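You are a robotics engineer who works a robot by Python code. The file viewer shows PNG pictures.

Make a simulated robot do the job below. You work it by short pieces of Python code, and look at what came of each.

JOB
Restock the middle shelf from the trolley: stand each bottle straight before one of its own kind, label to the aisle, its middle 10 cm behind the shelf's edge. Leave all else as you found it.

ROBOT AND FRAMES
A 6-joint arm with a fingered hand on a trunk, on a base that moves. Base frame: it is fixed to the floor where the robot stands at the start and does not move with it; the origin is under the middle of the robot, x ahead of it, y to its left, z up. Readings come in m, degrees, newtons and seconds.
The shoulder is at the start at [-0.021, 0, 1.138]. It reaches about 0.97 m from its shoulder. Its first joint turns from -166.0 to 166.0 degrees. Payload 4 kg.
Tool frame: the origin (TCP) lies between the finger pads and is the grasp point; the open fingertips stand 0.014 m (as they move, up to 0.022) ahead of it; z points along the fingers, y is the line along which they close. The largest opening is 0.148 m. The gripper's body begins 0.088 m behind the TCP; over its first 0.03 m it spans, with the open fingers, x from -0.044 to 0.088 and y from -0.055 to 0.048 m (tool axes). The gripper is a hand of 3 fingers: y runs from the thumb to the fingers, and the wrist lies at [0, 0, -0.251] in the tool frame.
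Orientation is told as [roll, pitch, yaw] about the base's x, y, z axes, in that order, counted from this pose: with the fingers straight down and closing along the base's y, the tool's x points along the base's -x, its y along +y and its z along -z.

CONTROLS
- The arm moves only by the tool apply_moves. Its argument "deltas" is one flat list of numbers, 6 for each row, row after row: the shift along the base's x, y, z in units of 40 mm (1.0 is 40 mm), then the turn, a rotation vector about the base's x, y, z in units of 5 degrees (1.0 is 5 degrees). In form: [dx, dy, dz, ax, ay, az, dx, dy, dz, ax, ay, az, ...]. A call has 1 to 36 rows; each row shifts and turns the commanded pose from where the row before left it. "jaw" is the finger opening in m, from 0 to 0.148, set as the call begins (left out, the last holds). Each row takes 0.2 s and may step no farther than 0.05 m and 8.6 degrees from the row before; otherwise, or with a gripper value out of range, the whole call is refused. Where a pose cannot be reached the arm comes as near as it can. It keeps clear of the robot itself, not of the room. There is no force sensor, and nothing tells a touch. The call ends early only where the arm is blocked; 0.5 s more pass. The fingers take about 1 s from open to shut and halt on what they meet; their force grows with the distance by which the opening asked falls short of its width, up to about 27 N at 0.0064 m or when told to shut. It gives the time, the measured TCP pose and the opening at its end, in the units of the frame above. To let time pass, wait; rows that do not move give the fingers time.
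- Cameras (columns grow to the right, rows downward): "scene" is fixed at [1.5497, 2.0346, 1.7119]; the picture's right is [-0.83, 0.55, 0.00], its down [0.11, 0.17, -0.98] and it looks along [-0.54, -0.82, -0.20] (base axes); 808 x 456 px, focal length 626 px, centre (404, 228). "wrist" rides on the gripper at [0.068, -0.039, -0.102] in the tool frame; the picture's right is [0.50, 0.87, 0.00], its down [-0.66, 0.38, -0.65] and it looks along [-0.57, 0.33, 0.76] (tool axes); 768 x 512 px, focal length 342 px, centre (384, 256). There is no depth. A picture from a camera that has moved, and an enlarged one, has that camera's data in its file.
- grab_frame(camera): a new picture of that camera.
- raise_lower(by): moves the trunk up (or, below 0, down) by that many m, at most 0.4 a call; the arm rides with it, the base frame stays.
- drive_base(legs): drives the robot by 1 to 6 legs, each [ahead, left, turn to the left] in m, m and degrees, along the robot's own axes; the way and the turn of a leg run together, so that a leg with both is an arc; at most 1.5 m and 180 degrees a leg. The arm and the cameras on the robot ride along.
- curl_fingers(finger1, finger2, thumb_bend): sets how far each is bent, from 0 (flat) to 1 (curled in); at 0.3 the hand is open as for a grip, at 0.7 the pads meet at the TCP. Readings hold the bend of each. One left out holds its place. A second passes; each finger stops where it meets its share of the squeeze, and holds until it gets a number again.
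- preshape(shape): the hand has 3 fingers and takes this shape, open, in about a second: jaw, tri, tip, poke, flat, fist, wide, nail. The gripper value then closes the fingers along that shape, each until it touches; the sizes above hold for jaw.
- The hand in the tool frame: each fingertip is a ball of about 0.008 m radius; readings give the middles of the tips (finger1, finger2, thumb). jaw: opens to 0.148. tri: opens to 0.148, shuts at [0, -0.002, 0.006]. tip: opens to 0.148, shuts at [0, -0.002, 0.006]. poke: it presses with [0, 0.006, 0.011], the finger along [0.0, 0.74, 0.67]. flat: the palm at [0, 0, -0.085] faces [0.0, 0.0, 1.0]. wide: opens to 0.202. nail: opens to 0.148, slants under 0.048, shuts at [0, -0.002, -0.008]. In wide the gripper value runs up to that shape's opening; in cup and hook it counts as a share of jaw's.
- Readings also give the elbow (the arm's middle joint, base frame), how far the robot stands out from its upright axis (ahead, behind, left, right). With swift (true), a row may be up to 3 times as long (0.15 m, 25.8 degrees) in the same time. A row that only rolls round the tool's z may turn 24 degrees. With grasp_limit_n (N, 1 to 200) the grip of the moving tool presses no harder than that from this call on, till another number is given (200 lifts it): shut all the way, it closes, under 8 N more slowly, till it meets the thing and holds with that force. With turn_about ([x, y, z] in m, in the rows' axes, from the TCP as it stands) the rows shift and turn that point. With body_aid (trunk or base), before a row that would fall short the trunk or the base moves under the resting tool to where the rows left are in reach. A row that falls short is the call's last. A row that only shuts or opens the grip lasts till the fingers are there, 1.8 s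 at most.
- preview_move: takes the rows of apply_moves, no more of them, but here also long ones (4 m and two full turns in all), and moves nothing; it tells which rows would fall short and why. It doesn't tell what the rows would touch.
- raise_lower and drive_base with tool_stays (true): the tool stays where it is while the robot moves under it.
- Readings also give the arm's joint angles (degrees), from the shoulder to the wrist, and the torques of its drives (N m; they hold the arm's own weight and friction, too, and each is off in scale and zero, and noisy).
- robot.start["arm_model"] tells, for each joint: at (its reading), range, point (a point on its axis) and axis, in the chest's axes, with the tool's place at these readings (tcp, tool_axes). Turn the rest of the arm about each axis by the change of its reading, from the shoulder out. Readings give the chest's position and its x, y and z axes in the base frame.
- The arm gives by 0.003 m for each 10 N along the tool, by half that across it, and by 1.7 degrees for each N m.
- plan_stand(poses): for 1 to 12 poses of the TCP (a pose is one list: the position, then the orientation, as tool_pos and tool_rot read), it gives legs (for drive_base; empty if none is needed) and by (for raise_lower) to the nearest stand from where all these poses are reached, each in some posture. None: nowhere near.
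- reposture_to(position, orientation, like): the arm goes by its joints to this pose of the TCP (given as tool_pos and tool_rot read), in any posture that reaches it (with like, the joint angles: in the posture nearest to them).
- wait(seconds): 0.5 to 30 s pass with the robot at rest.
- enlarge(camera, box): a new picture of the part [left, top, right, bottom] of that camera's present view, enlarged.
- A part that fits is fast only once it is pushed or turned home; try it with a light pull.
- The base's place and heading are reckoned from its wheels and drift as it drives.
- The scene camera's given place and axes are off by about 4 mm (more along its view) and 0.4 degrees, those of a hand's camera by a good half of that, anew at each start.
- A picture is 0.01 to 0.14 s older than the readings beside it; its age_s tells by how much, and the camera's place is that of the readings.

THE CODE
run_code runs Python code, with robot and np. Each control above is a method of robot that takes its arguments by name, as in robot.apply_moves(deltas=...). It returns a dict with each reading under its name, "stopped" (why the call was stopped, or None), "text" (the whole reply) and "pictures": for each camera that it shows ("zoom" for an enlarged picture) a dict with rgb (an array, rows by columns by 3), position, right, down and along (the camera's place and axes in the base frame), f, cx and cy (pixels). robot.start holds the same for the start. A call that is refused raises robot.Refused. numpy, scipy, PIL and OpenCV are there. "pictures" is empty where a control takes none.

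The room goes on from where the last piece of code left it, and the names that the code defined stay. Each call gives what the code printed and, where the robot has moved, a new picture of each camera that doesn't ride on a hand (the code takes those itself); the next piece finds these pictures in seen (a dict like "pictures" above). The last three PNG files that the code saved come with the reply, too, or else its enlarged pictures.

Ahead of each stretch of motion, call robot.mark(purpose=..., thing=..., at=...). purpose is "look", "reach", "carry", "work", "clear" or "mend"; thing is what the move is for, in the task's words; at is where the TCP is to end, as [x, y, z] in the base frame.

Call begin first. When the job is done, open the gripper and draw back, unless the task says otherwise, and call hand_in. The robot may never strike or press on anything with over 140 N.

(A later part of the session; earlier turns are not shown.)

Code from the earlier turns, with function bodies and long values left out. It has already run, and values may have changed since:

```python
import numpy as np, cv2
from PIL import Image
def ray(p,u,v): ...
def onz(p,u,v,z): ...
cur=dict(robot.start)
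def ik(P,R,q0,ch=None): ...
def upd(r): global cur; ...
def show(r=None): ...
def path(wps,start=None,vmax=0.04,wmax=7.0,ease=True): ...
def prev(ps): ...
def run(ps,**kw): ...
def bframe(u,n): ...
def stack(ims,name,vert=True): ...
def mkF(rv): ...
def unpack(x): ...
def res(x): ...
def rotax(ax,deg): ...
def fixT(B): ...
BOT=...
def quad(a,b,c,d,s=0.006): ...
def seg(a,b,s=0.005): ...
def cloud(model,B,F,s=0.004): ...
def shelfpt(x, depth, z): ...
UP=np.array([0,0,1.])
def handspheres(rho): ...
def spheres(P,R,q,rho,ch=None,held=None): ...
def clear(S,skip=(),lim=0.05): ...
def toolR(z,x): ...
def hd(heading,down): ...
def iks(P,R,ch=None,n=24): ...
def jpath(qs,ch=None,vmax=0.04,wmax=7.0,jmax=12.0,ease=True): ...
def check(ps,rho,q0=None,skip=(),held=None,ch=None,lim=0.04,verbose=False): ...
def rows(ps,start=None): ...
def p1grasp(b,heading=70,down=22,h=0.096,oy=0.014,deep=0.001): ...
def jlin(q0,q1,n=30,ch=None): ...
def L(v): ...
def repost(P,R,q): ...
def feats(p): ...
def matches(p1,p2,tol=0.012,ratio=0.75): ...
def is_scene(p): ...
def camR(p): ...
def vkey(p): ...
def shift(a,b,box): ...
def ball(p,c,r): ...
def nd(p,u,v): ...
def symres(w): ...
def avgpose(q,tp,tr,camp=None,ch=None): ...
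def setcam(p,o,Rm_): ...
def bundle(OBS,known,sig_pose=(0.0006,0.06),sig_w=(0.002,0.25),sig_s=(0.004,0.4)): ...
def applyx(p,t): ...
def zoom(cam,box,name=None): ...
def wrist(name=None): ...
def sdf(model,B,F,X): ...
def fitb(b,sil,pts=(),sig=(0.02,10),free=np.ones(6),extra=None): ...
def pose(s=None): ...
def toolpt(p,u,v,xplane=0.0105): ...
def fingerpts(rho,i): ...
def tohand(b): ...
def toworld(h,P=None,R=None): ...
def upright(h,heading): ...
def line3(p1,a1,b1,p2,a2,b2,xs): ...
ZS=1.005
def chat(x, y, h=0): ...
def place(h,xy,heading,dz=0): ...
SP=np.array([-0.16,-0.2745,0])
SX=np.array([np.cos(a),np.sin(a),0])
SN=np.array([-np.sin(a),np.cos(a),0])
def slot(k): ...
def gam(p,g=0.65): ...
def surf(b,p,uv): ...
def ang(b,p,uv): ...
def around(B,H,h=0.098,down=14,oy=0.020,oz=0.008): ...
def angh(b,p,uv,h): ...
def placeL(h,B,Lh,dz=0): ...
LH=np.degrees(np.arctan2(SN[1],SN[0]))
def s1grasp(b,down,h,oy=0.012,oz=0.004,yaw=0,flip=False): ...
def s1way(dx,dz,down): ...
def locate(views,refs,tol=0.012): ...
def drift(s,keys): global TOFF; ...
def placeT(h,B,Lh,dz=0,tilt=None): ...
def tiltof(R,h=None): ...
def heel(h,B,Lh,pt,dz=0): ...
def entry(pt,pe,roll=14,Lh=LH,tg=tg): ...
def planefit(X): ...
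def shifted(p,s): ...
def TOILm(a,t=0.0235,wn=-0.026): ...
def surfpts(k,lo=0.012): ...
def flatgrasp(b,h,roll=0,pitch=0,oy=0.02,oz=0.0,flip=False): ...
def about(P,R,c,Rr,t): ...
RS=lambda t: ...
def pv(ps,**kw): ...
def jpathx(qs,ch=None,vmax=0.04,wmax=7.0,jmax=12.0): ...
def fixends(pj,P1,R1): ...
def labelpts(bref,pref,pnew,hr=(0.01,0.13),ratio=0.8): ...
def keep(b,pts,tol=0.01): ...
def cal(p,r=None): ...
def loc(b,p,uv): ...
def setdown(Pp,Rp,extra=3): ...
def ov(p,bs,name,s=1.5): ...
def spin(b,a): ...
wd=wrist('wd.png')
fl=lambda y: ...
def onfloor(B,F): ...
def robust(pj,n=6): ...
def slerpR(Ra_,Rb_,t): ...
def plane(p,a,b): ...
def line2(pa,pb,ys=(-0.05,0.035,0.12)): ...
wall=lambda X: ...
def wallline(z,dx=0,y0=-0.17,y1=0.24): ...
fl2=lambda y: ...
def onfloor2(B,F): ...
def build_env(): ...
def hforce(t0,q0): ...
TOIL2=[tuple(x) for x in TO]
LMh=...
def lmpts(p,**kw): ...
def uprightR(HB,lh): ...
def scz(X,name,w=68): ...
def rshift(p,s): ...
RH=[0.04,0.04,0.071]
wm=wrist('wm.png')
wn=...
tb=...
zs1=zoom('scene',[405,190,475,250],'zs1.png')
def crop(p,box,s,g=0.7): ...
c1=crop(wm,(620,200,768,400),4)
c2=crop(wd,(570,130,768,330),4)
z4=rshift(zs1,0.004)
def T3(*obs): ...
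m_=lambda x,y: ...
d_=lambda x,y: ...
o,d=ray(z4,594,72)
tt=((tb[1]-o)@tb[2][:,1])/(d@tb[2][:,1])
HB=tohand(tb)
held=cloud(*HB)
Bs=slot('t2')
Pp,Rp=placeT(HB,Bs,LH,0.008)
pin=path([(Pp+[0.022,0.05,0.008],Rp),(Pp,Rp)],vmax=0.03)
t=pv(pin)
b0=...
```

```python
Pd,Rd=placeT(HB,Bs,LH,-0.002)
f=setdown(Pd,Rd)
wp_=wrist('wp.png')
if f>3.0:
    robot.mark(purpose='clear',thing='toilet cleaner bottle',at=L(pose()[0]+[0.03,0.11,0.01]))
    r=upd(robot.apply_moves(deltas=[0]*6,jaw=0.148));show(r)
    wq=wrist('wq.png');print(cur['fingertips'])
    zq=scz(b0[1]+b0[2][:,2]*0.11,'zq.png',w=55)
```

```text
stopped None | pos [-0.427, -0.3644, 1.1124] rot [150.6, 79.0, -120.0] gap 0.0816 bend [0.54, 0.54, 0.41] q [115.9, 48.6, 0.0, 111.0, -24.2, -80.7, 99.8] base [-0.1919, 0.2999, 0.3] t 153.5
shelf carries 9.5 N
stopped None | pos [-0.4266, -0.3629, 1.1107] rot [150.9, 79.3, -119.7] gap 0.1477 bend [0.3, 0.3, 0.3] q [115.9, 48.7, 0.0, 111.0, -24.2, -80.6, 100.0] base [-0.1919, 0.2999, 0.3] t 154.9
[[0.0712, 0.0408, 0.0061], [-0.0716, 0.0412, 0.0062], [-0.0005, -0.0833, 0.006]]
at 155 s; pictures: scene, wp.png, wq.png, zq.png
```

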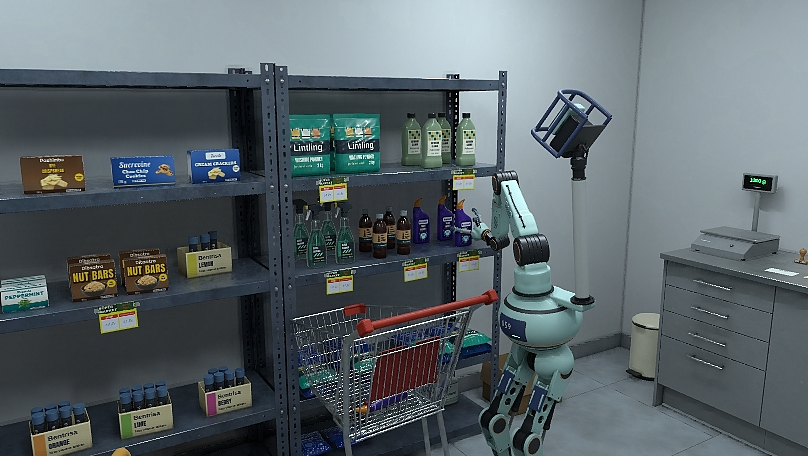

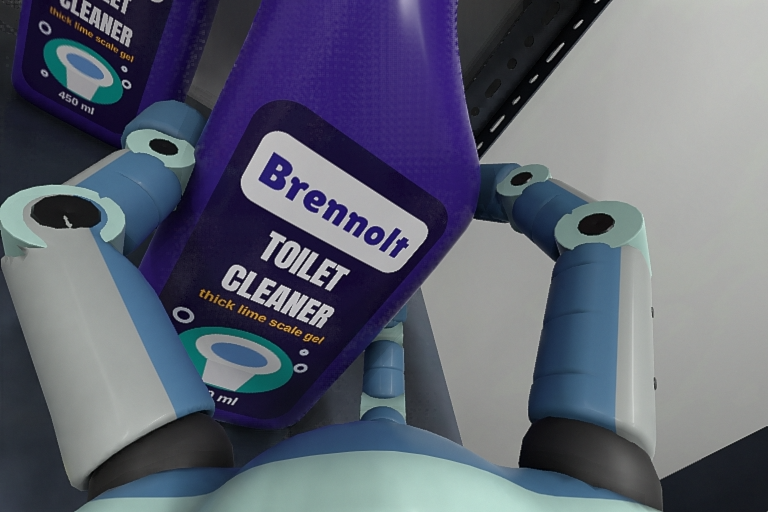

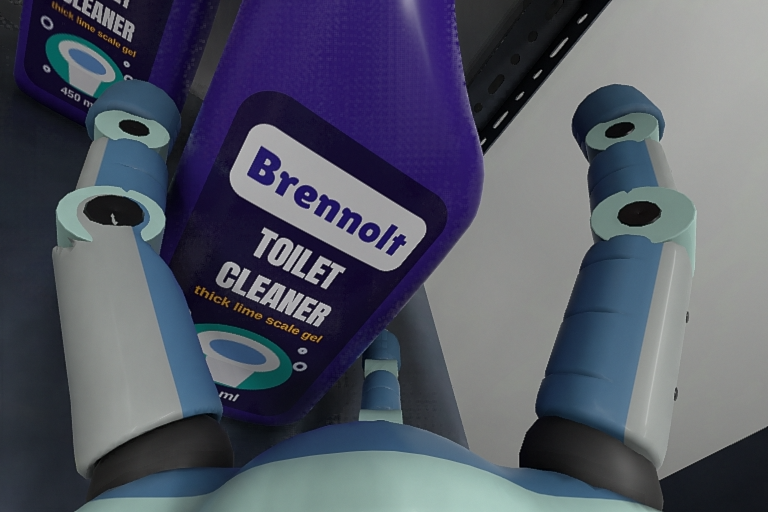

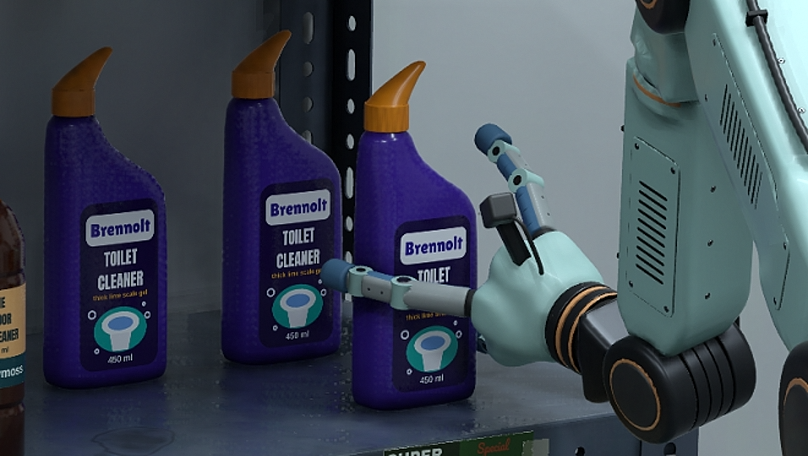

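```python
def stands(B,F): return [(B[2]-ZS)/0.002,F[0,2]/0.002,F[1,2]/0.002]
bq=fitb([TOIL2,np.r_[Bs[:2],ZS],bframe(UP,hd(LH,0))],[(wq,[(243,5),(220,65),(195,120),(456,10),(466,90),(484,170),(445,260),(396,318),(335,385),(296,420),(250,422)])],
  pts=lmpts(wq,TL=(256,117),BL=(226,181),TR=(431,228),BR=(392,278),ell=(236,356)),sig=(0.01,6),extra=stands)
print('depth',-(bq[1]-SP)@SN,'side',(bq[1]-BOT['t2'][1])@SX,'heading',np.degrees(np.arctan2(bq[2][1,1],bq[2][0,1])))
BOT['T1']=bq;build_env()
t2=[TOIL2,BOT['T2'][1],BOT['T2'][2]];BOT['T2']=t2;build_env()
Pg,Rg=flatgrasp(t2,0.096,0,0,oy=0.023,oz=-0.002);Ppre=Pg+[-0.003,0.005,0.115]
qg=ik(Pg,Rg,[17,85,0,49,-2,39,66])[0];qpre=ik(Ppre,Rg,qg)[0];print(Pg,qg.round(),qpre.round())
Pa,Ra=pose();qa=np.array(cur['joint angles'])
q0_=ik(Pa+[0.003,0.025,0.003],Ra,qa)[0];q1_=ik(Pa+[0.012,0.068,0.010],Ra,qa)[0];q2_=ik(Pa+[0.07,0.125,0.02],Ra,q1_)[0]
print(q1_.round(),q2_.round())
cands={'a':[[80,27,0,136,-8,-72,90],[45,27,0,122,2,-35,80],[27,42,0,100,0,2,72],[20,57,0,80,-1,26,68]],
       'b':[[80,27,0,138,-8,-74,90],[48,25,0,128,0,-38,80],[30,36,0,110,0,-3,73],[21,54,0,85,-1,24,68]]}
for k,m in cands.items():
    pj=jpathx([qa,q0_,q1_,q2_]+m+[qpre]);print(k,len(pj),pv(pj)[:30],robust(pj));check(pj,0.082,lim=0.08,verbose=(k=='b'))
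```

```text
res [ 0.6  0.3  1.  -4.4 -1.9  1.3  0.5  1.5  1.6 -0.7 -1.3 -0.1 -0.2  0.5 -1.4 -0.4  0.5  0.5 -0.  -0.8  0.3  0.3 -0.9 -0.3  1.7 -1.3  1.   0.4  0.2] 
B [-0.4044 -0.3614  1.007 ] u [0.0007 0.0003 1.    ] n [ 0.0459  0.9989 -0.0004]
depth 0.09663016036057907 side 0.0020473505965481324 heading 87.37043141822826
[0.3756 0.0943 0.594 ] [17. 86.  0. 47. -2. 40. 67.] [17. 68.  0. 66. -2. 39. 67.]
[119.  43.   0. 124. -27. -88.  97.] [115.  37.   0. 139. -23. -95.  93.]
a 33 every row is in reach 3
33 rows; end q [17.3 68.2  0.  65.7 -2.2 39.5 66.7] max joint step 7.5 ik err 0.0 [('f2-shelf', (0.005, 13)), ('th-T1', (0.009, 0)), ('f2-T1', (0.013, 0)), ('f1-T1', (0.034, 0)), ('palm-shelf', (0.047, 0)), ('f1-P1', (0.052, 12)), ('f2-posts', (0.053, 1)), ('palm-posts', (0.057, 0)), ('f2-P1', (0.059, 12))]
b 32 every row is in reach 2
0 [-0.424 -0.342  1.114] [117.  47.   0. 115. -25. -83.  99.] 0.0 [('th-T1', 0.009), ('f2-T1', 0.013), ('f2-shelf', 0.033)]
1 [-0.418 -0.304  1.12 ] [119.  44.   0. 122. -27. -87.  98.] 0.0 [('f2-T1', 0.023), ('th-T1', 0.036), ('f2-shelf', 0.039)]
2 [-0.397 -0.271  1.122] [118.  41.   0. 130. -26. -91.  96.] 0.0 [('f2-shelf', 0.041), ('f2-T1', 0.043), ('f2-posts', 0.068)]
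3 [-0.37  -0.243  1.125] [116.  38.   0. 137. -24. -94.  94.] 0.0 [('f2-shelf', 0.044), ('f2-T1', 0.069)]
4 [-0.338 -0.245  1.143] [112.  35.   0. 139. -21. -95.  93.] 0.0 [('f2-shelf', 0.064), ('f2-T1', 0.066), ('f1-tags', 0.078)]
5 [-0.301 -0.256  1.151] [107.  33.   0. 139. -19. -92.  92.] 0.0 [('f2-T1', 0.059), ('f1-tags', 0.066), ('f2-shelf', 0.072)]
6 [-0.263 -0.265  1.152] [102.  31.   0. 139. -16. -90.  92.] 0.0 [('f1-tags', 0.064), ('f2-T1', 0.071), ('f2-shelf', 0.073)]
7 [-0.224 -0.27   1.148] [ 97.  30.   0. 138. -14. -87.  91.] 0.0 [('f1-tags', 0.068), ('f2-shelf', 0.069)]
8 [-0.185 -0.272  1.141] [ 93.  29.   0. 138. -12. -83.  91.] 0.0 [('f2-shelf', 0.062)]
9 [-0.147 -0.272  1.132] [ 88.  28.   0. 138. -11. -80.  91.] 0.0 [('f2-shelf', 0.052)]
10 [-0.109 -0.268  1.12 ] [ 83.  27.   0. 138.  -9. -77.  90.] 0.0 [('f2-shelf', 0.041)]
11 [-0.073 -0.261  1.107] [ 79.  27.   0. 138.  -8. -73.  90.] 0.0 [('f2-shelf', 0.027), ('f1-P1', 0.07), ('f2-P1', 0.077)]
12 [-0.037 -0.252  1.093] [ 74.  26.   0. 137.  -6. -69.  89.] 0.0 [('f2-shelf', 0.016), ('f1-P1', 0.065), ('f2-P1', 0.073)]
13 [-0.001 -0.242  1.08 ] [ 70.  26.   0. 137.  -5. -65.  88.] 0.0 [('f2-shelf', 0.014), ('f1-P1', 0.076)]
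14 [ 0.035 -0.231  1.068] [ 66.  26.   0. 135.  -3. -61.  86.] 0.0 [('f2-shelf', 0.024)]
15 [ 0.07  -0.217  1.056] [ 61.  25.   0. 134.  -2. -56.  85.] 0.0 [('f2-shelf', 0.039)]
16 [ 0.104 -0.201  1.045] [ 57.  25.   0. 132.  -1. -51.  83.] 0.0 [('f2-shelf', 0.055)]
17 [ 0.137 -0.183  1.034] [ 53.  25.   0. 131.  -0. -46.  82.] 0.0 [('f2-shelf', 0.074)]
18 [ 0.169 -0.162  1.023] [ 50.  25.   0. 129.  -0. -41.  81.] 0.0 []
19 [ 0.198 -0.139  1.01 ] [ 46.  25.   0. 127.   0. -35.  79.] 0.0 []
20 [ 0.224 -0.115  0.992] [ 43.  26.   0. 125.   0. -29.  78.] 0.0 [('f2-near', 0.072)]
21 [ 0.246 -0.091  0.97 ] [ 40.  28.   0. 122.   0. -24.  77.] 0.0 [('f2-near', 0.047)]
22 [ 0.265 -0.066  0.946] [ 37.  30.   0. 119.   0. -18.  76.] 0.0 [('f2-near', 0.029)]
23 [ 0.282 -0.041  0.921] [ 34.  32.   0. 115.   0. -11.  75.] 0.0 [('f2-near', 0.028)]
24 [ 0.299 -0.016  0.896] [ 31.  35.   0. 111.   0.  -5.  73.] 0.0 [('f2-near', 0.041), ('palm-near', 0.078)]
25 [0.315 0.009 0.87 ] [ 28.  39.   0. 106.  -0.   3.  72.] 0.0 [('f2-near', 0.057)]
26 [0.33  0.028 0.845] [ 25.  43.   0. 100.  -0.   9.  70.] 0.0 [('f2-near', 0.072)]
27 [0.343 0.046 0.817] [23. 48.  0. 94. -1. 16. 69.] 0.0 []
28 [0.354 0.063 0.789] [21. 53.  0. 87. -1. 22. 68.] 0.0 []
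29 [0.363 0.079 0.759] [20. 58.  0. 79. -1. 29. 67.] 0.0 []
30 [0.37  0.093 0.727] [18. 65.  0. 71. -2. 36. 67.] 0.0 []
31 [0.373 0.099 0.709] [17. 68.  0. 66. -2. 39. 67.] 0.0 []
32 rows; end q [17.3 68.2  0.  65.7 -2.2 39.5 66.7] max joint step 8.4 ik err 0.0 [('th-T1', (0.009, 0)), ('f2-T1', (0.013, 0)), ('f2-shelf', (0.014, 13)), ('f2-near', (0.028, 23)), ('f1-T1', (0.034, 0)), ('palm-shelf', (0.047, 0)), ('f2-posts', (0.053, 1)), ('palm-posts', (0.057, 0)), ('f1-posts', (0.06, 1))]
at 155 s; pictures: scene
```

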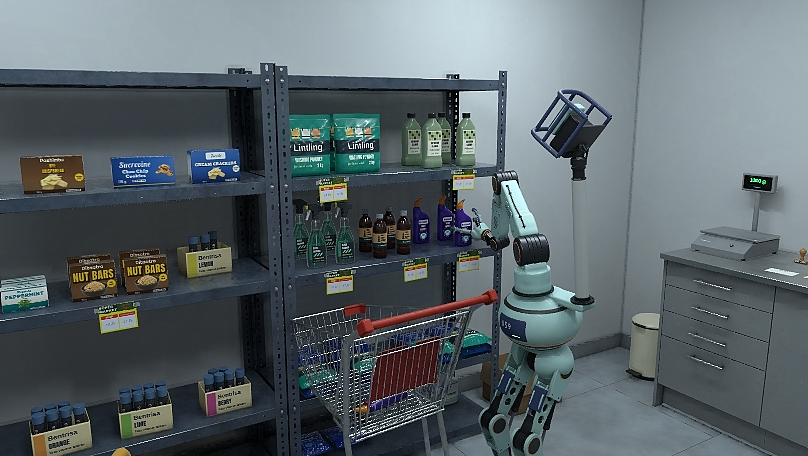

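```python
q2_=ik(Pa+[0.075,0.125,0.02],Ra,q1_)[0]
best=[]
for i,(a5,b5,c5) in enumerate([(0,0,0),(-6,-6,-4),(6,6,3),(-12,-12,-6),(12,10,5),(-3,-3,-2)]):
    m=[[80,24,0,141,-14+a5/2,-78,90],[48,20,0,129,a5-2,-42,80],[29,33,0,108,b5,-3,73-b5/2],[21,52,0,85,c5-1,24,68-c5/2]]
    pj=jpathx([qa,q0_,q1_,q2_]+m+[qpre]);ok=pv(pj)[:5];rb=robust(pj,8);print(i,len(pj),ok,rb,[x[2][4:].round().tolist() for x in pj if abs(x[2][5])<9]);best.append((rb+10*(ok=='every'),i,pj))
pj=max(best,key=lambda x:x[0])[2];check(pj,0.082,lim=0.08,verbose=True)
```

```text
0 33 every 4 [[-0.0, -5.0, 73.0], [-0.0, 3.0, 72.0], [-0.0, 9.0, 71.0]]
1 33 every 4 [[-6.0, -5.0, 76.0], [-6.0, 3.0, 75.0]]
2 33 every 4 [[6.0, -4.0, 70.0], [6.0, 3.0, 69.0], [5.0, 8.0, 68.0]]
3 33 every 4 [[-12.0, -5.0, 79.0], [-11.0, 3.0, 78.0]]
4 33 every 6 [[10.0, -4.0, 68.0], [10.0, 3.0, 67.0], [8.0, 8.0, 67.0]]
5 33 every 5 [[-3.0, -5.0, 75.0], [-3.0, 3.0, 73.0], [-3.0, 9.0, 72.0]]
0 [-0.424 -0.342  1.114] [117.  47.   0. 115. -25. -83.  99.] 0.0 [('th-T1', 0.009), ('f2-T1', 0.013), ('f2-shelf', 0.033)]
1 [-0.418 -0.303  1.12 ] [119.  44.   0. 123. -27. -87.  98.] 0.0 [('f2-T1', 0.023), ('th-T1', 0.036), ('f2-shelf', 0.039)]
2 [-0.396 -0.271  1.123] [118.  41.   0. 130. -26. -91.  96.] 0.0 [('f2-shelf', 0.041), ('f2-T1', 0.043), ('f2-posts', 0.069)]
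3 [-0.367 -0.244  1.125] [116.  38.   0. 137. -24. -94.  94.] 0.0 [('f2-shelf', 0.044), ('f2-T1', 0.068)]
4 [-0.334 -0.242  1.142] [112.  35.   0. 139. -21. -95.  93.] 0.0 [('f2-shelf', 0.063), ('f2-T1', 0.069)]
5 [-0.296 -0.249  1.153] [107.  32.   0. 140. -18. -93.  92.] 0.0 [('f1-tags', 0.067), ('f2-T1', 0.067), ('f2-shelf', 0.074)]
6 [-0.257 -0.254  1.157] [102.  30.   0. 140. -16. -91.  92.] 0.0 [('f1-tags', 0.061), ('f2-shelf', 0.079)]
7 [-0.217 -0.257  1.158] [ 97.  29.   0. 141. -15. -89.  91.] 0.0 [('f1-tags', 0.061), ('f2-shelf', 0.079)]
8 [-0.178 -0.257  1.155] [ 92.  27.   0. 141. -13. -86.  91.] 0.0 [('f2-shelf', 0.077)]
9 [-0.138 -0.255  1.151] [ 87.  26.   0. 141. -11. -83.  91.] 0.0 [('f2-shelf', 0.072)]
10 [-0.1   -0.249  1.143] [ 82.  24.   0. 141.  -9. -80.  90.] 0.0 [('f2-shelf', 0.064)]
11 [-0.062 -0.242  1.133] [ 77.  24.   0. 141.  -7. -76.  90.] 0.0 [('f2-shelf', 0.055)]
12 [-0.024 -0.235  1.123] [ 72.  23.   0. 140.  -3. -71.  88.] 0.0 [('f2-shelf', 0.049)]
13 [ 0.014 -0.229  1.115] [ 66.  22.   0. 138.   1. -66.  87.] 0.0 [('f2-shelf', 0.046)]
14 [ 0.052 -0.22   1.107] [ 61.  21.   0. 136.   4. -60.  85.] 0.0 [('f2-shelf', 0.048)]
15 [ 0.09  -0.209  1.099] [ 57.  21.   0. 134.   7. -54.  84.] 0.0 [('f2-shelf', 0.056)]
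16 [ 0.126 -0.195  1.091] [ 53.  20.   0. 132.   9. -49.  82.] 0.0 [('f2-shelf', 0.068)]
17 [ 0.161 -0.177  1.083] [ 49.  20.   0. 130.  10. -43.  80.] 0.0 []
18 [ 0.193 -0.157  1.072] [ 46.  20.   0. 127.  10. -38.  79.] 0.0 []
19 [ 0.223 -0.136  1.056] [ 43.  21.   0. 125.  10. -33.  77.] 0.0 []
20 [ 0.249 -0.114  1.036] [ 40.  23.   0. 122.  10. -27.  75.] 0.0 []
21 [ 0.273 -0.092  1.014] [ 37.  25.   0. 119.  10. -22.  73.] 0.0 []
22 [ 0.293 -0.068  0.989] [ 34.  27.   0. 116.  10. -16.  71.] 0.0 [('f2-near', 0.078)]
23 [ 0.312 -0.044  0.964] [ 32.  30.   0. 113.  10. -10.  69.] 0.0 [('f2-near', 0.074)]
24 [ 0.33  -0.019  0.939] [ 29.  32.   0. 109.  10.  -4.  68.] 0.0 [('f2-near', 0.08)]
25 [0.346 0.007 0.912] [ 27.  36.   0. 104.  10.   3.  67.] 0.0 []
26 [0.356 0.027 0.886] [ 25.  40.   0. 100.   8.   8.  67.] 0.0 []
27 [0.363 0.045 0.857] [24. 44.  0. 95.  7. 14. 66.] 0.0 []
28 [0.369 0.061 0.827] [22. 48.  0. 89.  5. 20. 66.] 0.0 []
29 [0.372 0.076 0.795] [21. 53.  0. 83.  4. 26. 66.] 0.0 []
30 [0.375 0.088 0.762] [19. 59.  0. 77.  1. 31. 66.] 0.0 []
31 [0.374 0.096 0.728] [18. 65.  0. 70. -1. 37. 66.] 0.0 []
32 [0.373 0.099 0.709] [17. 68.  0. 66. -2. 39. 67.] 0.0 []
33 rows; end q [17.3 68.2  0.  65.7 -2.2 39.5 66.7] max joint step 7.5 ik err 0.0 [('th-T1', (0.009, 0)), ('f2-T1', (0.013, 0)), ('f2-shelf', (0.033, 0)), ('f1-T1', (0.034, 0)), ('palm-shelf', (0.047, 0)), ('f2-posts', (0.053, 1)), ('palm-posts', (0.057, 0)), ('f1-posts', (0.06, 1)), ('f1-tags', (0.061, 6))]
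at 155 s; pictures: scene
```

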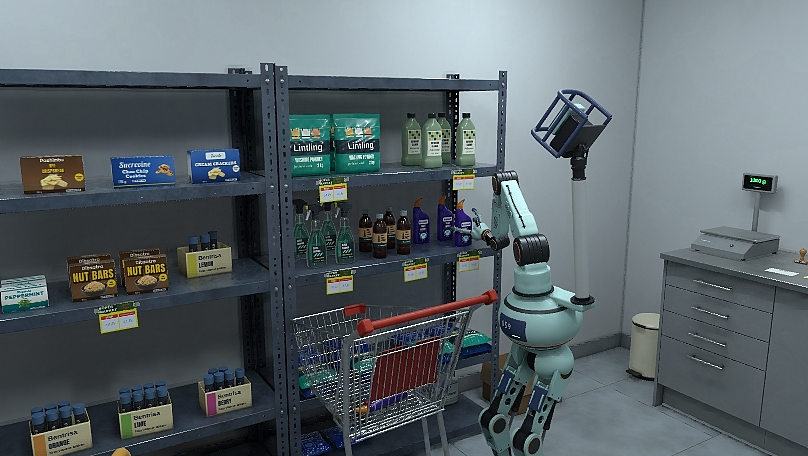

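```python
d=rows(pj)
robot.mark(purpose='clear',thing='toilet cleaner bottle',at=L(pj[3][0]))
r=upd(robot.apply_moves(deltas=[float(x) for x in d[:4].ravel()]));show(r)
wT1s=wrist('w_t1s.png')
go=None
for sc_,i,p_ in sorted(best,key=lambda x:-x[0]):
    if pv(p_[4:]).startswith('every'): go=p_;print('variant',i);break
if not r['stopped'] and go is not None:
    robot.mark(purpose='reach',thing='last toilet cleaner bottle in the trolley',at=L(Pg))
    r=run(go[4:])
    wT2=wrist('w_t2.png');ov(wT2,[t2],'o1.png')
```

```text
stopped None | pos [-0.3642, -0.2457, 1.1223] rot [153.8, 80.1, -117.3] gap 0.1477 bend [0.3, 0.3, 0.3] q [115.2, 38.1, 0.0, 137.1, -23.0, -94.3, 94.4] base [-0.1919, 0.2999, 0.3] t 156.8
variant 4
stopped None | pos [0.371, 0.0989, 0.7083] rot [2.9, -1.1, -171.7] gap 0.1477 bend [0.3, 0.3, 0.3] q [17.5, 67.7, 0.0, 66.5, -1.6, 39.0, 65.8] base [-0.1919, 0.2999, 0.3] t 163.5
at 163 s; pictures: scene, w_t1s.png, w_t2.png, o1.png
```

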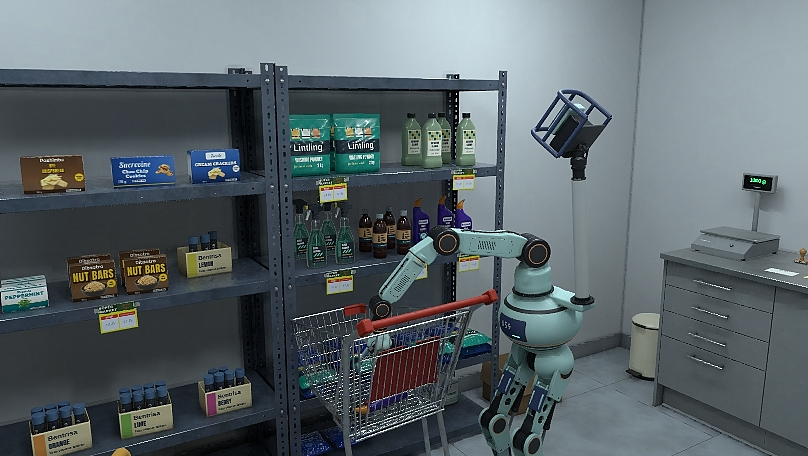

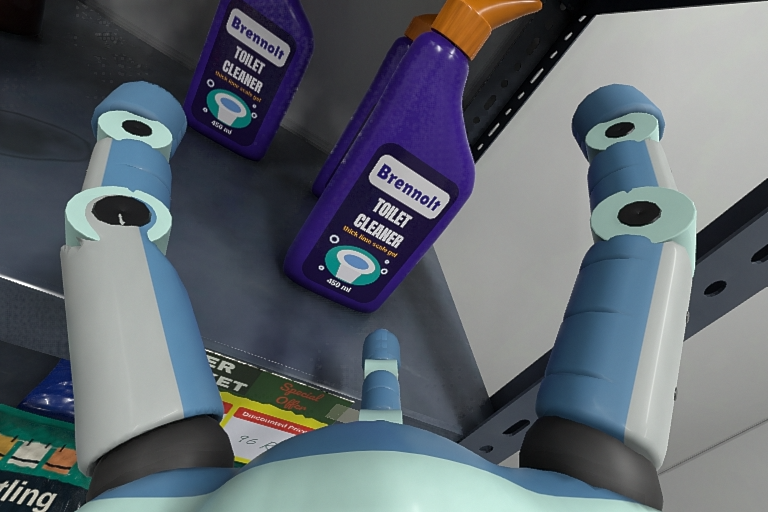

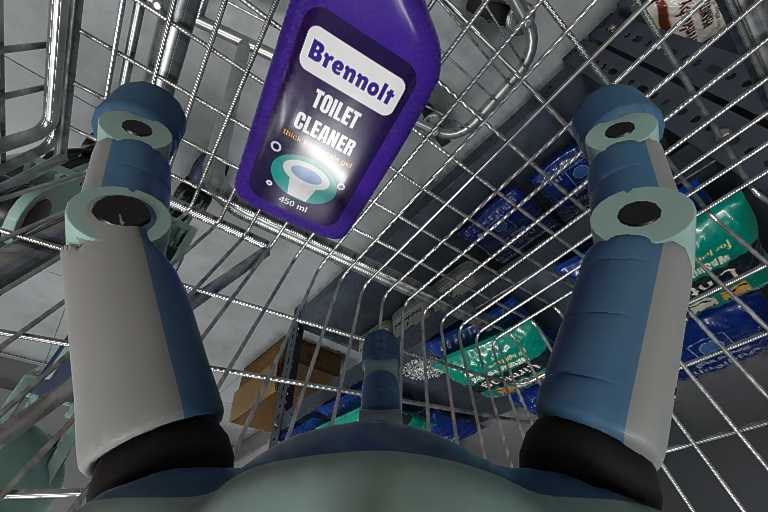

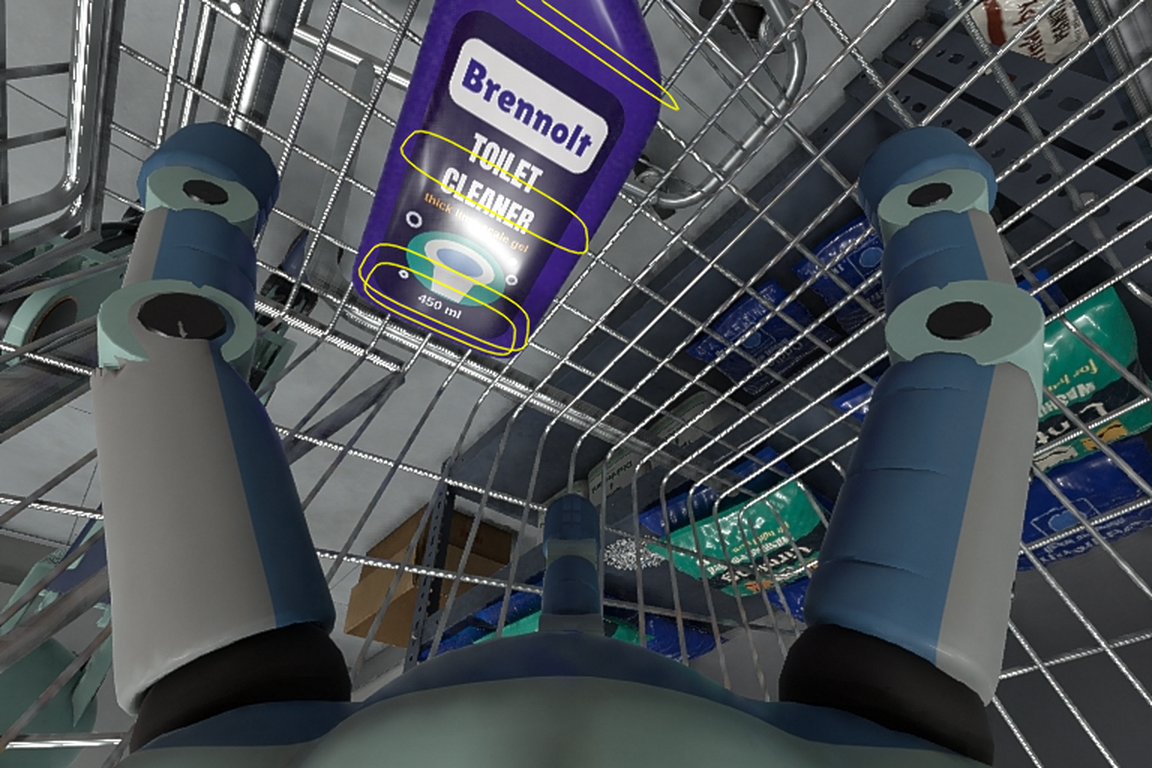

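```python
t2n=fitb(t2,[(wT2,[(288,8),(270,70),(252,130),(236,185),(250,204),(290,224),(335,238),(360,212),(390,165),(420,112),(440,68),(430,20)])],
   pts=lmpts(wT2,TL=(312,22),BL=(297,64),TR=(408,82),BR=(390,119),ell=(305,178),ml=(293,204)),sig=(0.01,6),extra=onfloor2)
ov(wT2,[t2n],'o1.png');BOT['T2']=t2=t2n;build_env()
bT=fitb(BOT['T1'],[(wT1s,[(410,45),(370,118),(330,185),(290,250),(284,270),(320,297),(365,312),(400,283),(440,232),(474,180)])],
   pts=lmpts(wT1s,TL=(385,151),BL=(366,177),TR=(452,195),BR=(432,222),ell=(352,265),ml=(339,284)),sig=(0.01,6),extra=stands)
E=[onz(wT1s,*uv,ZS) for uv in [(3,276),(58,294),(210,349),(300,380),(355,399)]];print([round(-(e-SP)@SN,4) for e in E])
print('depth',-(bT[1]-SP)@SN,'side',(bT[1]-BOT['t2'][1])@SX,'heading',np.degrees(np.arctan2(bT[2][1,1],bT[2][0,1])))
s1=fitb([TOIL2,BOT['t1'][1],BOT['t1'][2]],[(wT1s,[(218,10),(200,62),(186,108),(220,143),(255,160),(285,110),(313,45)])],
   pts=lmpts(wT1s,TL=(234,7),BL=(225,30),TR=(291,45),BR=(281,68),ell=(229,109),ml=(221,128)),sig=(0.01,6),extra=stands)
Pg,Rg=flatgrasp(t2,0.094,0,0,oy=0.023,oz=-0.001)
ps=path([(Pg+[0,0.002,0.03],Rg),(Pg,Rg)],vmax=0.025)
check(ps,0.082,lim=0.03,verbose=True);print(pv(ps))
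```

```text
res [ 0.5  0.2  0.2  0.  -1.3 -0.2 -0.2  0.5  1.3  0.2 -1.5 -0.3  0.7 -0.5 -0.1  1.  -0.2 -0.3 -0.8 -0.1  0.2 -1.3  0.1  0.3 -0.8 -0.   0.5  0.   0.8 -0.2  0.7
  0.5  0.3  0.1] 
B [0.2736 0.1038 0.5929] u [ 0.986   0.1657 -0.0167] n [0.0049 0.0714 0.9974]
res [ 2.3 -0.2 -0.9 -0.9  0.8  0.  -1.   1.2 -0.6 -0.9 -0.9  0.2  0.2 -1.3 -0.   1.3 -0.6  0.3 -0.1  0.9 -0.3 -0.6  1.1  0.  -0.8 -0.1  0.5 -0.6  0.7  0.3 -0.1] 
B [-0.4031 -0.3607  1.0063] u [ 0.0006 -0.0003  1.    ] n [0.0388 0.9992 0.0002]
[np.float64(0.0011), np.float64(0.0017), np.float64(0.0002), np.float64(0.0003), np.float64(0.0002)]
depth 0.09585955399192332 side 0.003270604208121095 heading 87.77522389571989
res [-0.3 -0.5 -2.2 -1.6 -0.  -0.  -3.2 -0.1 -0.1  0.3 -0.2 -0.2  0.8 -1.2 -0.1  0.4 -0.1 -0.1  0.6  2.   0.7 -1.2  2.2  0.4 -0.2  0.4  0.5  0.1] 
B [-0.2662 -0.5321  1.0057] u [0.001  0.0002 1.    ] n [ 0.0214  0.9998 -0.0002]
0 [0.371 0.099 0.695] [17. 70.  0. 65. -2. 38. 66.] 0.0 []
1 [0.37  0.099 0.672] [17. 73.  0. 63. -2. 37. 66.] 0.0 []
2 [0.37  0.099 0.649] [17. 76.  0. 60. -3. 37. 66.] 0.0 [('th-T2', 0.029)]
3 [0.37  0.099 0.626] [17. 79.  0. 57. -3. 36. 67.] 0.0 [('th-T2', 0.013), ('f2-T2', 0.018)]
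4 [0.37  0.098 0.603] [17. 83.  0. 53. -3. 37. 67.] 0.0 [('th-T2', 0.004), ('f2-T2', 0.01), ('f1-floor', 0.017)]
5 [0.37  0.097 0.594] [17. 85.  0. 51. -3. 37. 66.] 0.0 [('th-T2', 0.001), ('f1-floor', 0.008), ('f2-T2', 0.008)]
6 rows; end q [17.  84.7  0.  50.8 -3.3 37.1 66.5] max joint step 4.2 ik err 0.0 [('th-T2', (0.001, 5)), ('f2-T2', (0.008, 5)), ('f1-floor', (0.008, 5)), ('f2-floor', (0.009, 5)), ('th-floor', (0.01, 5)), ('f1-T2', (0.02, 5))]
every row is in reach
at 163 s; pictures: scene, o1.png
```

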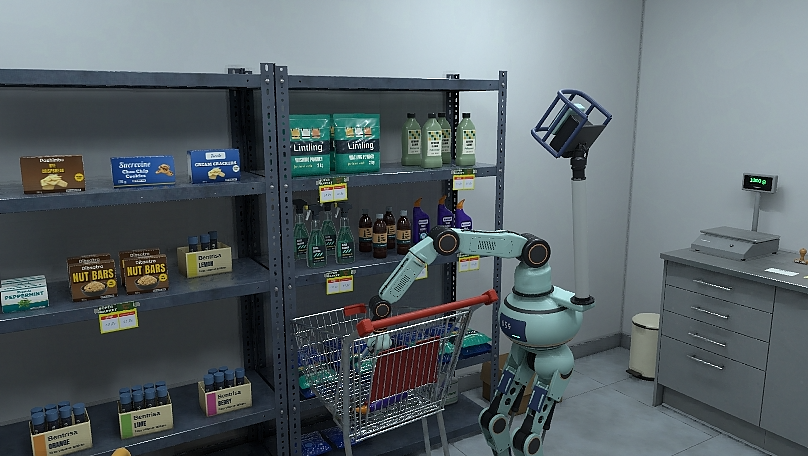

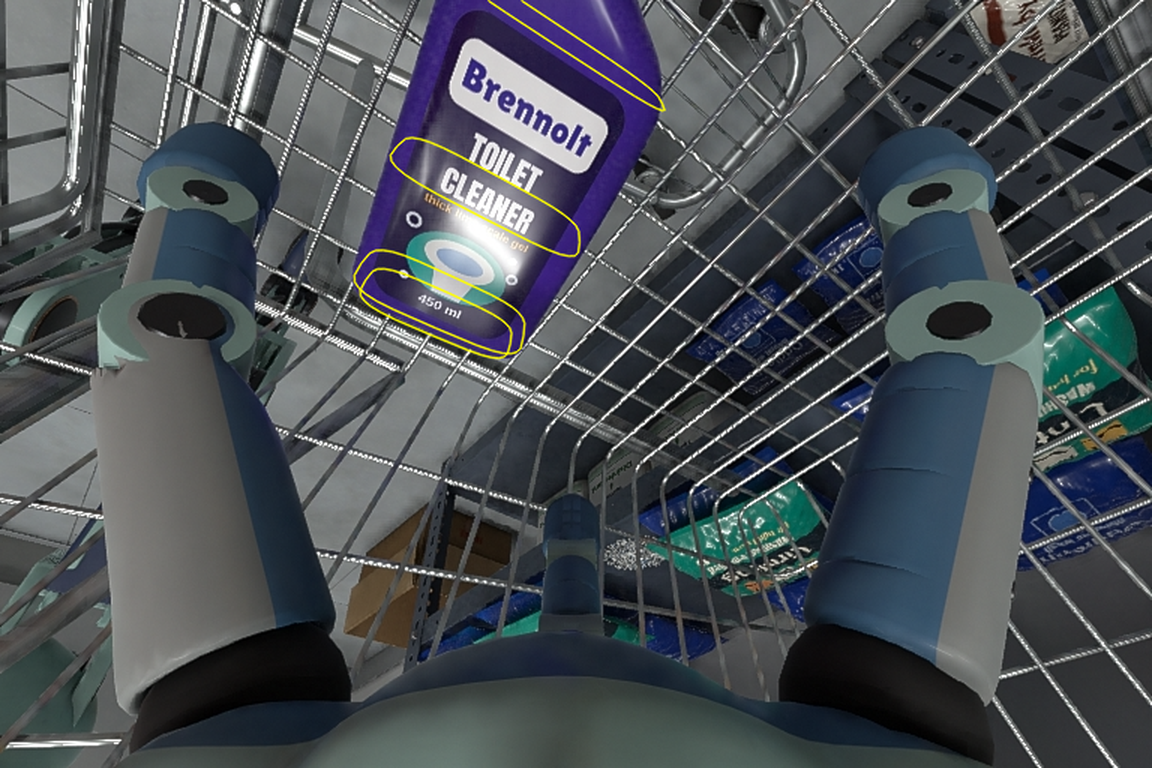

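```python
BOT['T1']=bT;BOT['t1'][1]=np.r_[(s1[1][:2]+BOT['t1'][1][:2])/2,ZS];build_env()
Pg,Rg=flatgrasp(t2,0.093,0,0,oy=0.023,oz=-0.001)
ps=path([(Pg+[0,0.002,0.03],Rg),(Pg,Rg)],vmax=0.025)
robot.mark(purpose='reach',thing='last toilet cleaner bottle in the trolley',at=L(Pg))
r=run(ps);print(cur['fingertips'],np.round(cur['joint torques'],2))
wr=wrist('wr.png')
if not r['stopped'] and np.linalg.norm(pose()[0]-Pg)<0.004:
    r=upd(robot.apply_moves(deltas=[0]*6,jaw=0.0));show(r)
    ws=wrist('ws.png');print(cur['fingertips'],np.round(cur['joint torques'],2))
```

```text
stopped None | pos [0.3684, 0.097, 0.5948] rot [4.2, -1.3, -170.6] gap 0.1477 bend [0.3, 0.3, 0.3] q [16.8, 84.3, 0.0, 51.5, -3.8, 37.1, 67.1] base [-0.1919, 0.2999, 0.3] t 165.0
[[0.0712, 0.0408, 0.0061], [-0.0716, 0.0412, 0.0062], [0.0002, -0.0816, 0.005]] [  1.18 -27.2   -0.27  -5.4   -0.09  -0.15  -0.09]
stopped None | pos [0.3685, 0.0965, 0.5953] rot [4.1, -1.3, -170.4] gap 0.106 bend [0.46, 0.45, 0.35] q [16.9, 84.2, 0.0, 51.6, -3.8, 37.0, 67.0] base [-0.1919, 0.2999, 0.3] t 167.3
[[0.0449, 0.026, 0.0056], [-0.0469, 0.0287, 0.006], [-0.0003, -0.0763, 0.0058]] [  0.24 -26.7   -0.21  -5.31   0.06  -0.16  -0.06]
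at 167 s; pictures: scene, wr.png, ws.png
```

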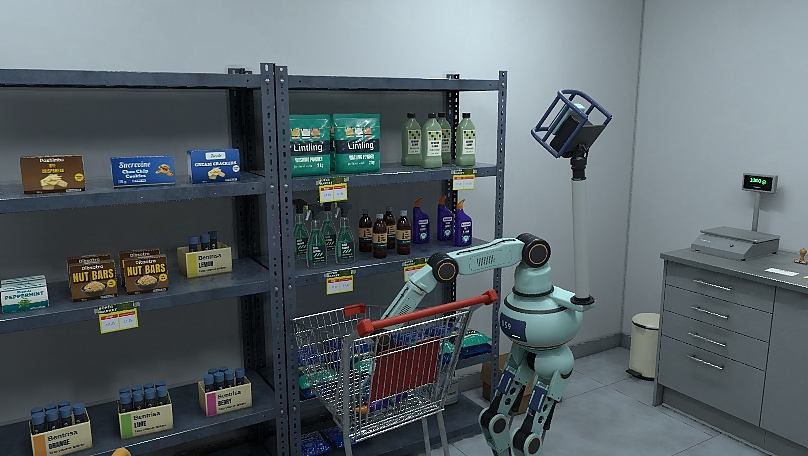

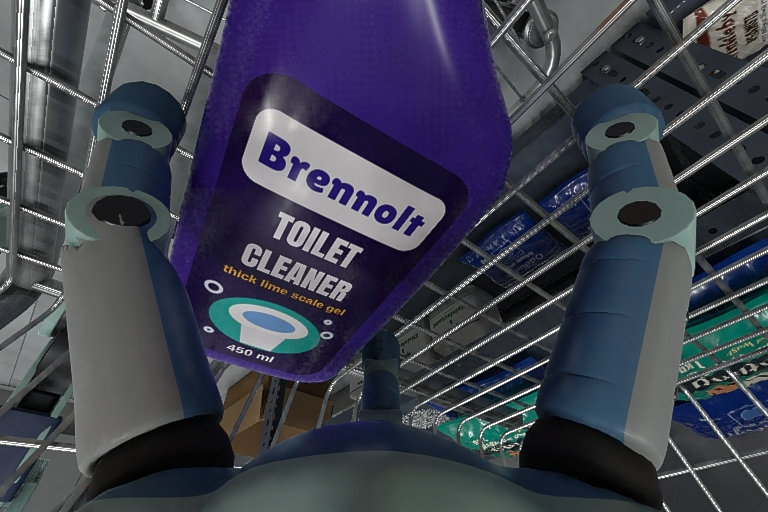

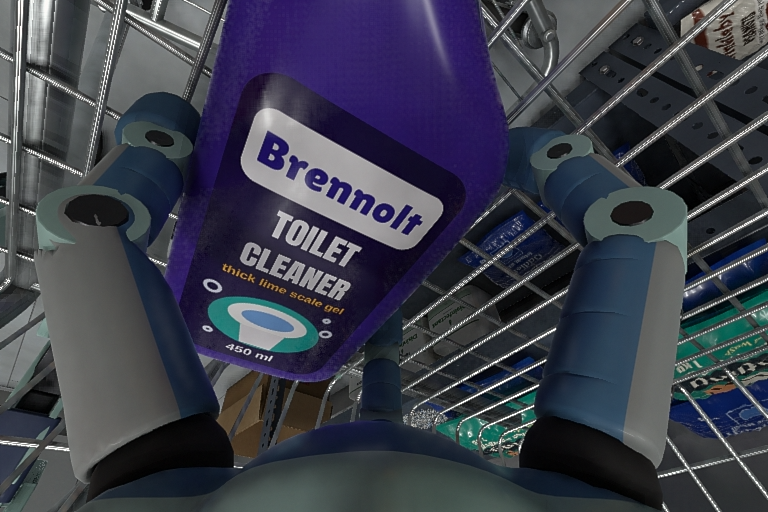

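```python
ws2=wrist('ws2.png')
print(np.abs(ws2['rgb'].astype(int)-ws['rgb'].astype(int)).mean())
pr=robot.grab_frame(camera='wrist');print({k:v for k,v in pr.items() if k not in ('pictures','text')}); print(pr['text'][:600])
```

```text
1.2907748752170138
{'stopped': None, 'taken': ''}
taken
at 167 s; pictures: ws2.png
```

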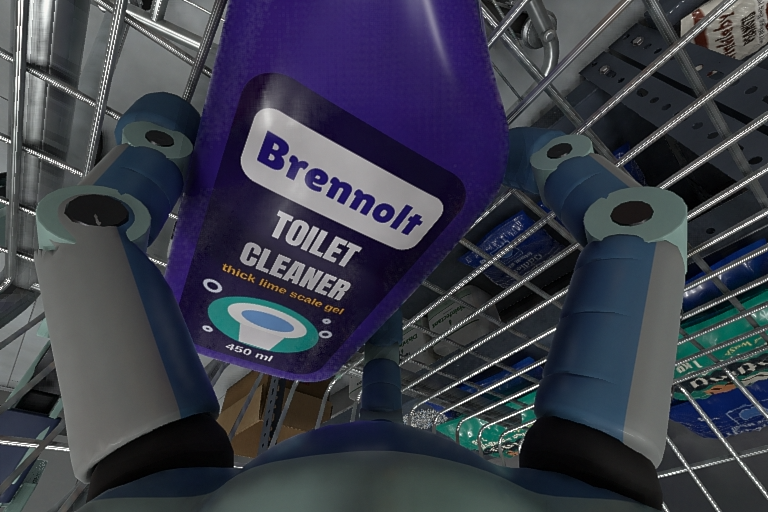

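```python
t2h=fitb(t2,[(ws2,[(226,10),(208,90),(185,180),(166,262),(482,20),(497,90),(507,160),(470,225),(420,280),(370,338),(325,380),(270,374),(200,356)])],
   pts=lmpts(ws2,TL=(256,103),BL=(238,170),TR=(448,212),BR=(413,255),ell=(263,324),ml=(249,353)),sig=(0.01,6))
HB=tohand(t2h);print(HB[1],HB[2]);held=cloud(*HB)
BOT.pop('T2');build_env()
Bs=slot('t1');Pp,Rp=placeT(HB,Bs,LH,0.008)
Pa,Ra=pose()
ps=[(Pa,Ra)]*3+path([(Pa+[0,0,0.015],Ra)],vmax=0.008,ease=False)+path([(Pa+[0.002,-0.003,0.10],Ra)],start=(Pa+[0,0,0.015],Ra),vmax=0.028)
print(len(ps),pv(ps))
robot.mark(purpose='carry',thing='last toilet cleaner bottle',at=L(Pp))
r=run(ps);print(cur['fingertips'],np.round(cur['joint torques'],2))
wt=wrist('wt.png')
```

```text
res [-0.3 -0.2  0.6  1.1 -1.7  0.   0.1 -0.3 -0.1  1.1 -0.  -0.8  0.   0.5  0.  -0.3  0.3 -1.4 -0.1 -2.2  1.5 -0.2 -1.5 -0.3  1.2 -0.  -0.4  0.2 -0.1  0.3 -0. ] 
B [0.274  0.1031 0.5933] u [ 0.9853  0.1706 -0.0094] n [-0.0035  0.075   0.9972]
[-0.092  -0.0221  0.0026] [[ 0.0037 -0.013   0.9999]
 [ 1.     -0.0026 -0.0038]
 [-0.0027 -0.9999 -0.013 ]]
10 every row is in reach
stopped None | pos [0.3701, 0.0939, 0.6936] rot [4.4, -1.1, -170.5] gap 0.0835 bend [0.51, 0.54, 0.42] q [17.3, 69.6, 0.0, 65.4, -3.9, 37.7, 66.6] base [-0.1919, 0.2999, 0.3] t 169.8
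[[0.0343, 0.028, 0.0055], [-0.0288, 0.0253, 0.0052], [-0.0003, -0.0707, 0.0044]] [  0.2  -29.68  -0.22  -6.83  -0.1    0.04  -0.03]
at 170 s; pictures: scene, wt.png
```

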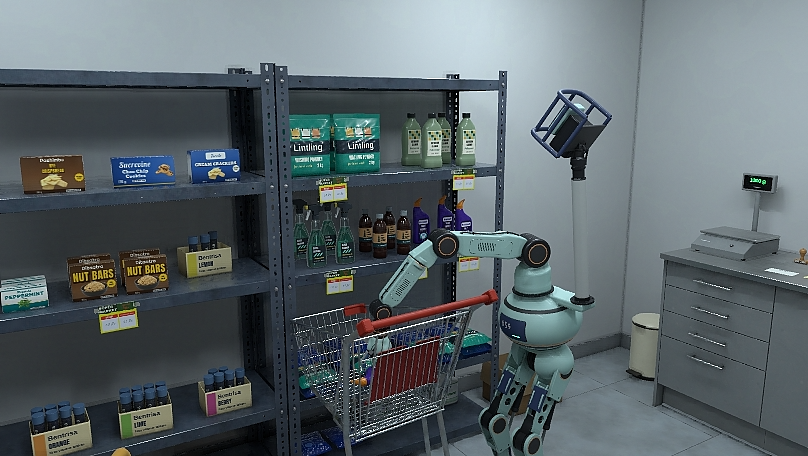

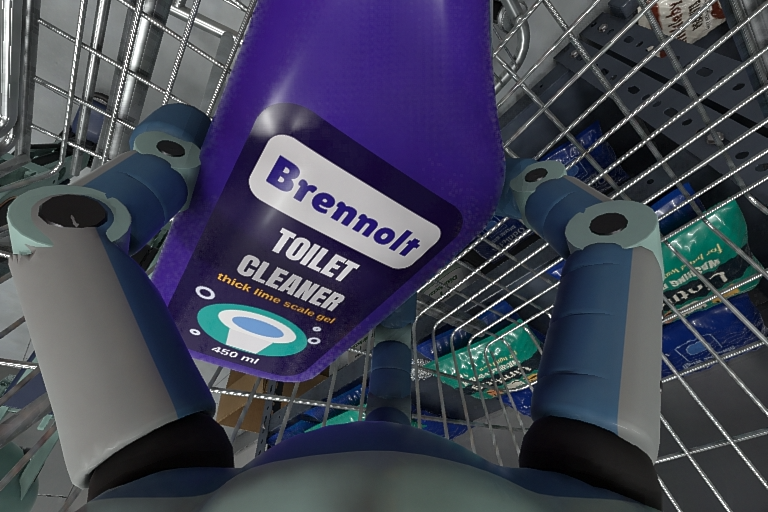

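```python
b0=toworld(HB)
t2h=fitb(b0,[(wt,[(257,8),(235,65),(213,120),(155,275),(490,20),(497,100),(503,170),(470,243),(420,288),(370,333),(312,378),(265,374),(200,358)])],
   pts=lmpts(wt,TL=(270,128),BL=(244,190),TR=(447,233),BR=(407,274),ell=(251,329),ml=(235,356)),sig=(0.01,6))
HB=tohand(t2h);print(HB[1],HB[2]);held=cloud(*HB)
Pp,Rp=placeT(HB,Bs,LH,0.008);print(Pp)
Pe=np.array([-0.20,-0.255,1.13]);Re=Rp;qe=ik(Pe,Re,[88,28,0,141,0,-82,92])[0];print(qe.round(1))
qa=np.array(cur['joint angles']);best=[]
for i,(b5,q2m) in enumerate([(10,33),(5,33),(0,33),(14,33),(10,31),(6,35)]):
    m=[[20,52,0,84,b5/2-2,25,66],[28,q2m,0,107,b5,-3,68],[47,20,0,128,b5+6,-44,79],[69,22,0,139,b5/2+10,-68,88]]
    pj=jpathx([qa]+m+[qe]);ok=pv(pj)[:5];rb=robust(pj,8);print(i,len(pj),ok,rb);best.append((rb+10*(ok=='every'),i,pj))
pj=max(best,key=lambda x:x[0])[2];check(pj,RH,held=held,lim=0.07,verbose=True)
```

```text
res [-0.6 -0.4  0.1  0.9 -4.  -0.8  0.4 -0.4  0.3  1.1 -0.3 -1.8 -0.1  0.5  0.1 -0.2 -0.1 -0.5  0.1 -1.   0.   0.4 -1.3 -0.2  1.1  0.2  0.3 -0.5 -0.2  1.4 -0.3] 
B [0.2712 0.106  0.6898] u [0.9962 0.0834 0.0253] n [-0.0302  0.0578  0.9979]
[-0.0958 -0.0282  0.0041] [[-0.0853 -0.0406  0.9955]
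 [ 0.9962  0.0139  0.086 ]
 [ 0.0174 -0.9991 -0.0392]]
[-0.2775 -0.3693  1.1109]
[ 84.7  23.2   0.  142.1   9.  -72.9  89.7]
0 26 every 4
1 26 every 4
2 26 every 4
3 26 every 4
4 26 every 4
5 26 every 4
0 [0.374 0.095 0.715] [18. 66.  0. 69. -3. 36. 66.] 0.0 []
1 [0.378 0.092 0.751] [18. 61.  0. 74. -0. 32. 66.] 0.0 []
2 [0.38  0.086 0.787] [19. 55.  0. 81.  2. 28. 66.] 0.0 []
3 [0.378 0.075 0.822] [21. 50.  0. 87.  4. 22. 66.] 0.0 []
4 [0.375 0.059 0.855] [22. 45.  0. 93.  6. 16. 66.] 0.0 []
5 [0.369 0.04  0.885] [24. 40.  0. 98.  7. 10. 67.] 0.0 []
6 [0.36  0.019 0.912] [ 26.  37.   0. 102.   9.   4.  67.] 0.0 []
7 [ 0.347 -0.006  0.938] [ 28.  33.   0. 107.  10.  -3.  68.] 0.0 []
8 [ 0.331 -0.032  0.962] [ 30.  30.   0. 111.  11.  -9.  69.] 0.0 []
9 [ 0.315 -0.057  0.987] [ 32.  28.   0. 114.  12. -15.  70.] 0.0 []
10 [ 0.296 -0.081  1.011] [ 35.  26.   0. 117.  13. -20.  71.] 0.0 []
11 [ 0.275 -0.105  1.034] [ 37.  24.   0. 119.  14. -25.  73.] 0.0 []
12 [ 0.252 -0.127  1.055] [ 39.  22.   0. 122.  15. -31.  75.] 0.0 []
13 [ 0.225 -0.148  1.074] [ 42.  21.   0. 124.  16. -36.  76.] 0.0 []
14 [ 0.194 -0.168  1.088] [ 45.  20.   0. 126.  16. -40.  78.] 0.0 []
15 [ 0.16  -0.186  1.096] [ 48.  20.   0. 129.  16. -45.  79.] 0.0 []
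16 [ 0.125 -0.202  1.102] [ 51.  20.   0. 131.  16. -50.  81.] 0.0 []
17 [ 0.089 -0.215  1.107] [ 54.  20.   0. 133.  16. -54.  83.] 0.0 [('held-shelf', 0.058)]
18 [ 0.052 -0.227  1.112] [ 58.  21.   0. 134.  16. -58.  84.] 0.0 [('held-shelf', 0.045)]
19 [ 0.015 -0.236  1.117] [ 61.  21.   0. 136.  16. -62.  86.] 0.0 [('held-shelf', 0.036)]
20 [-0.023 -0.244  1.121] [ 65.  22.   0. 138.  15. -65.  87.] 0.0 [('held-shelf', 0.029)]
21 [-0.062 -0.249  1.124] [ 69.  22.   0. 139.  15. -68.  88.] 0.0 [('held-shelf', 0.026)]
22 [-0.101 -0.253  1.126] [ 73.  22.   0. 140.  14. -70.  89.] 0.0 [('held-shelf', 0.026)]
23 [-0.14  -0.255  1.128] [ 77.  23.   0. 141.  13. -71.  89.] 0.0 [('held-shelf', 0.027)]
24 [-0.179 -0.256  1.13 ] [ 82.  23.   0. 142.  10. -72.  90.] 0.0 [('held-shelf', 0.029)]
25 [-0.2   -0.255  1.13 ] [ 85.  23.   0. 142.   9. -73.  90.] 0.0 [('held-shelf', 0.029)]
26 rows; end q [ 84.7  23.2   0.  142.1   9.  -72.9  89.7] max joint step 6.7 ik err 0.0 [('held-shelf', (0.026, 21))]
at 170 s; pictures: scene
```

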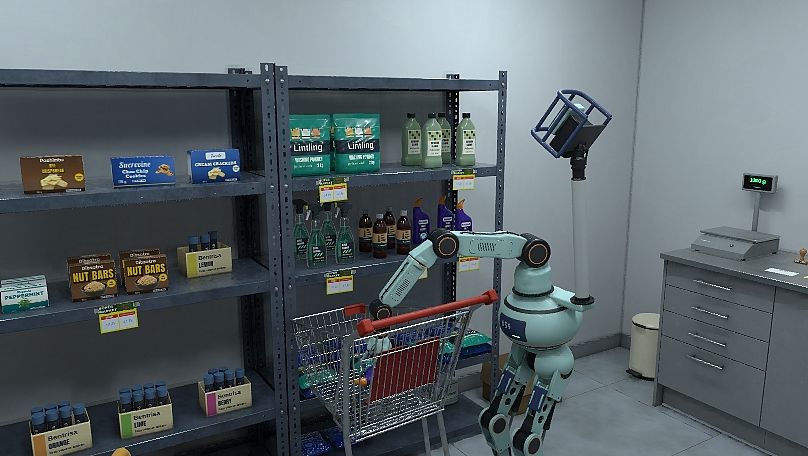

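```python
t=pv(pj);print(t)
if t.startswith('every'):
    robot.mark(purpose='carry',thing='last toilet cleaner bottle',at=L(Pp))
    r=run(pj);print(cur['fingertips'])
    wu=wrist('wu.png');b0=toworld(HB)
    zu=scz(b0[1]+b0[2][:,2]*0.11,'zu.png',w=55);ov(rshift(zu,0.004),[b0,BOT['t1'],BOT['T1']],'o2.png')
```

```text
every row is in reach
stopped None | pos [-0.1996, -0.2545, 1.1287] rot [64.9, 84.4, 152.0] gap 0.0836 bend [0.53, 0.53, 0.41] q [85.2, 23.0, 0.0, 142.3, 7.9, -72.7, 89.8] base [-0.1919, 0.2999, 0.3] t 175.4
[[0.0305, 0.0278, 0.0049], [-0.0347, 0.0213, 0.0051], [0.0008, -0.0724, 0.0033]]
at 175 s; pictures: scene, wu.png, zu.png, o2.png
```

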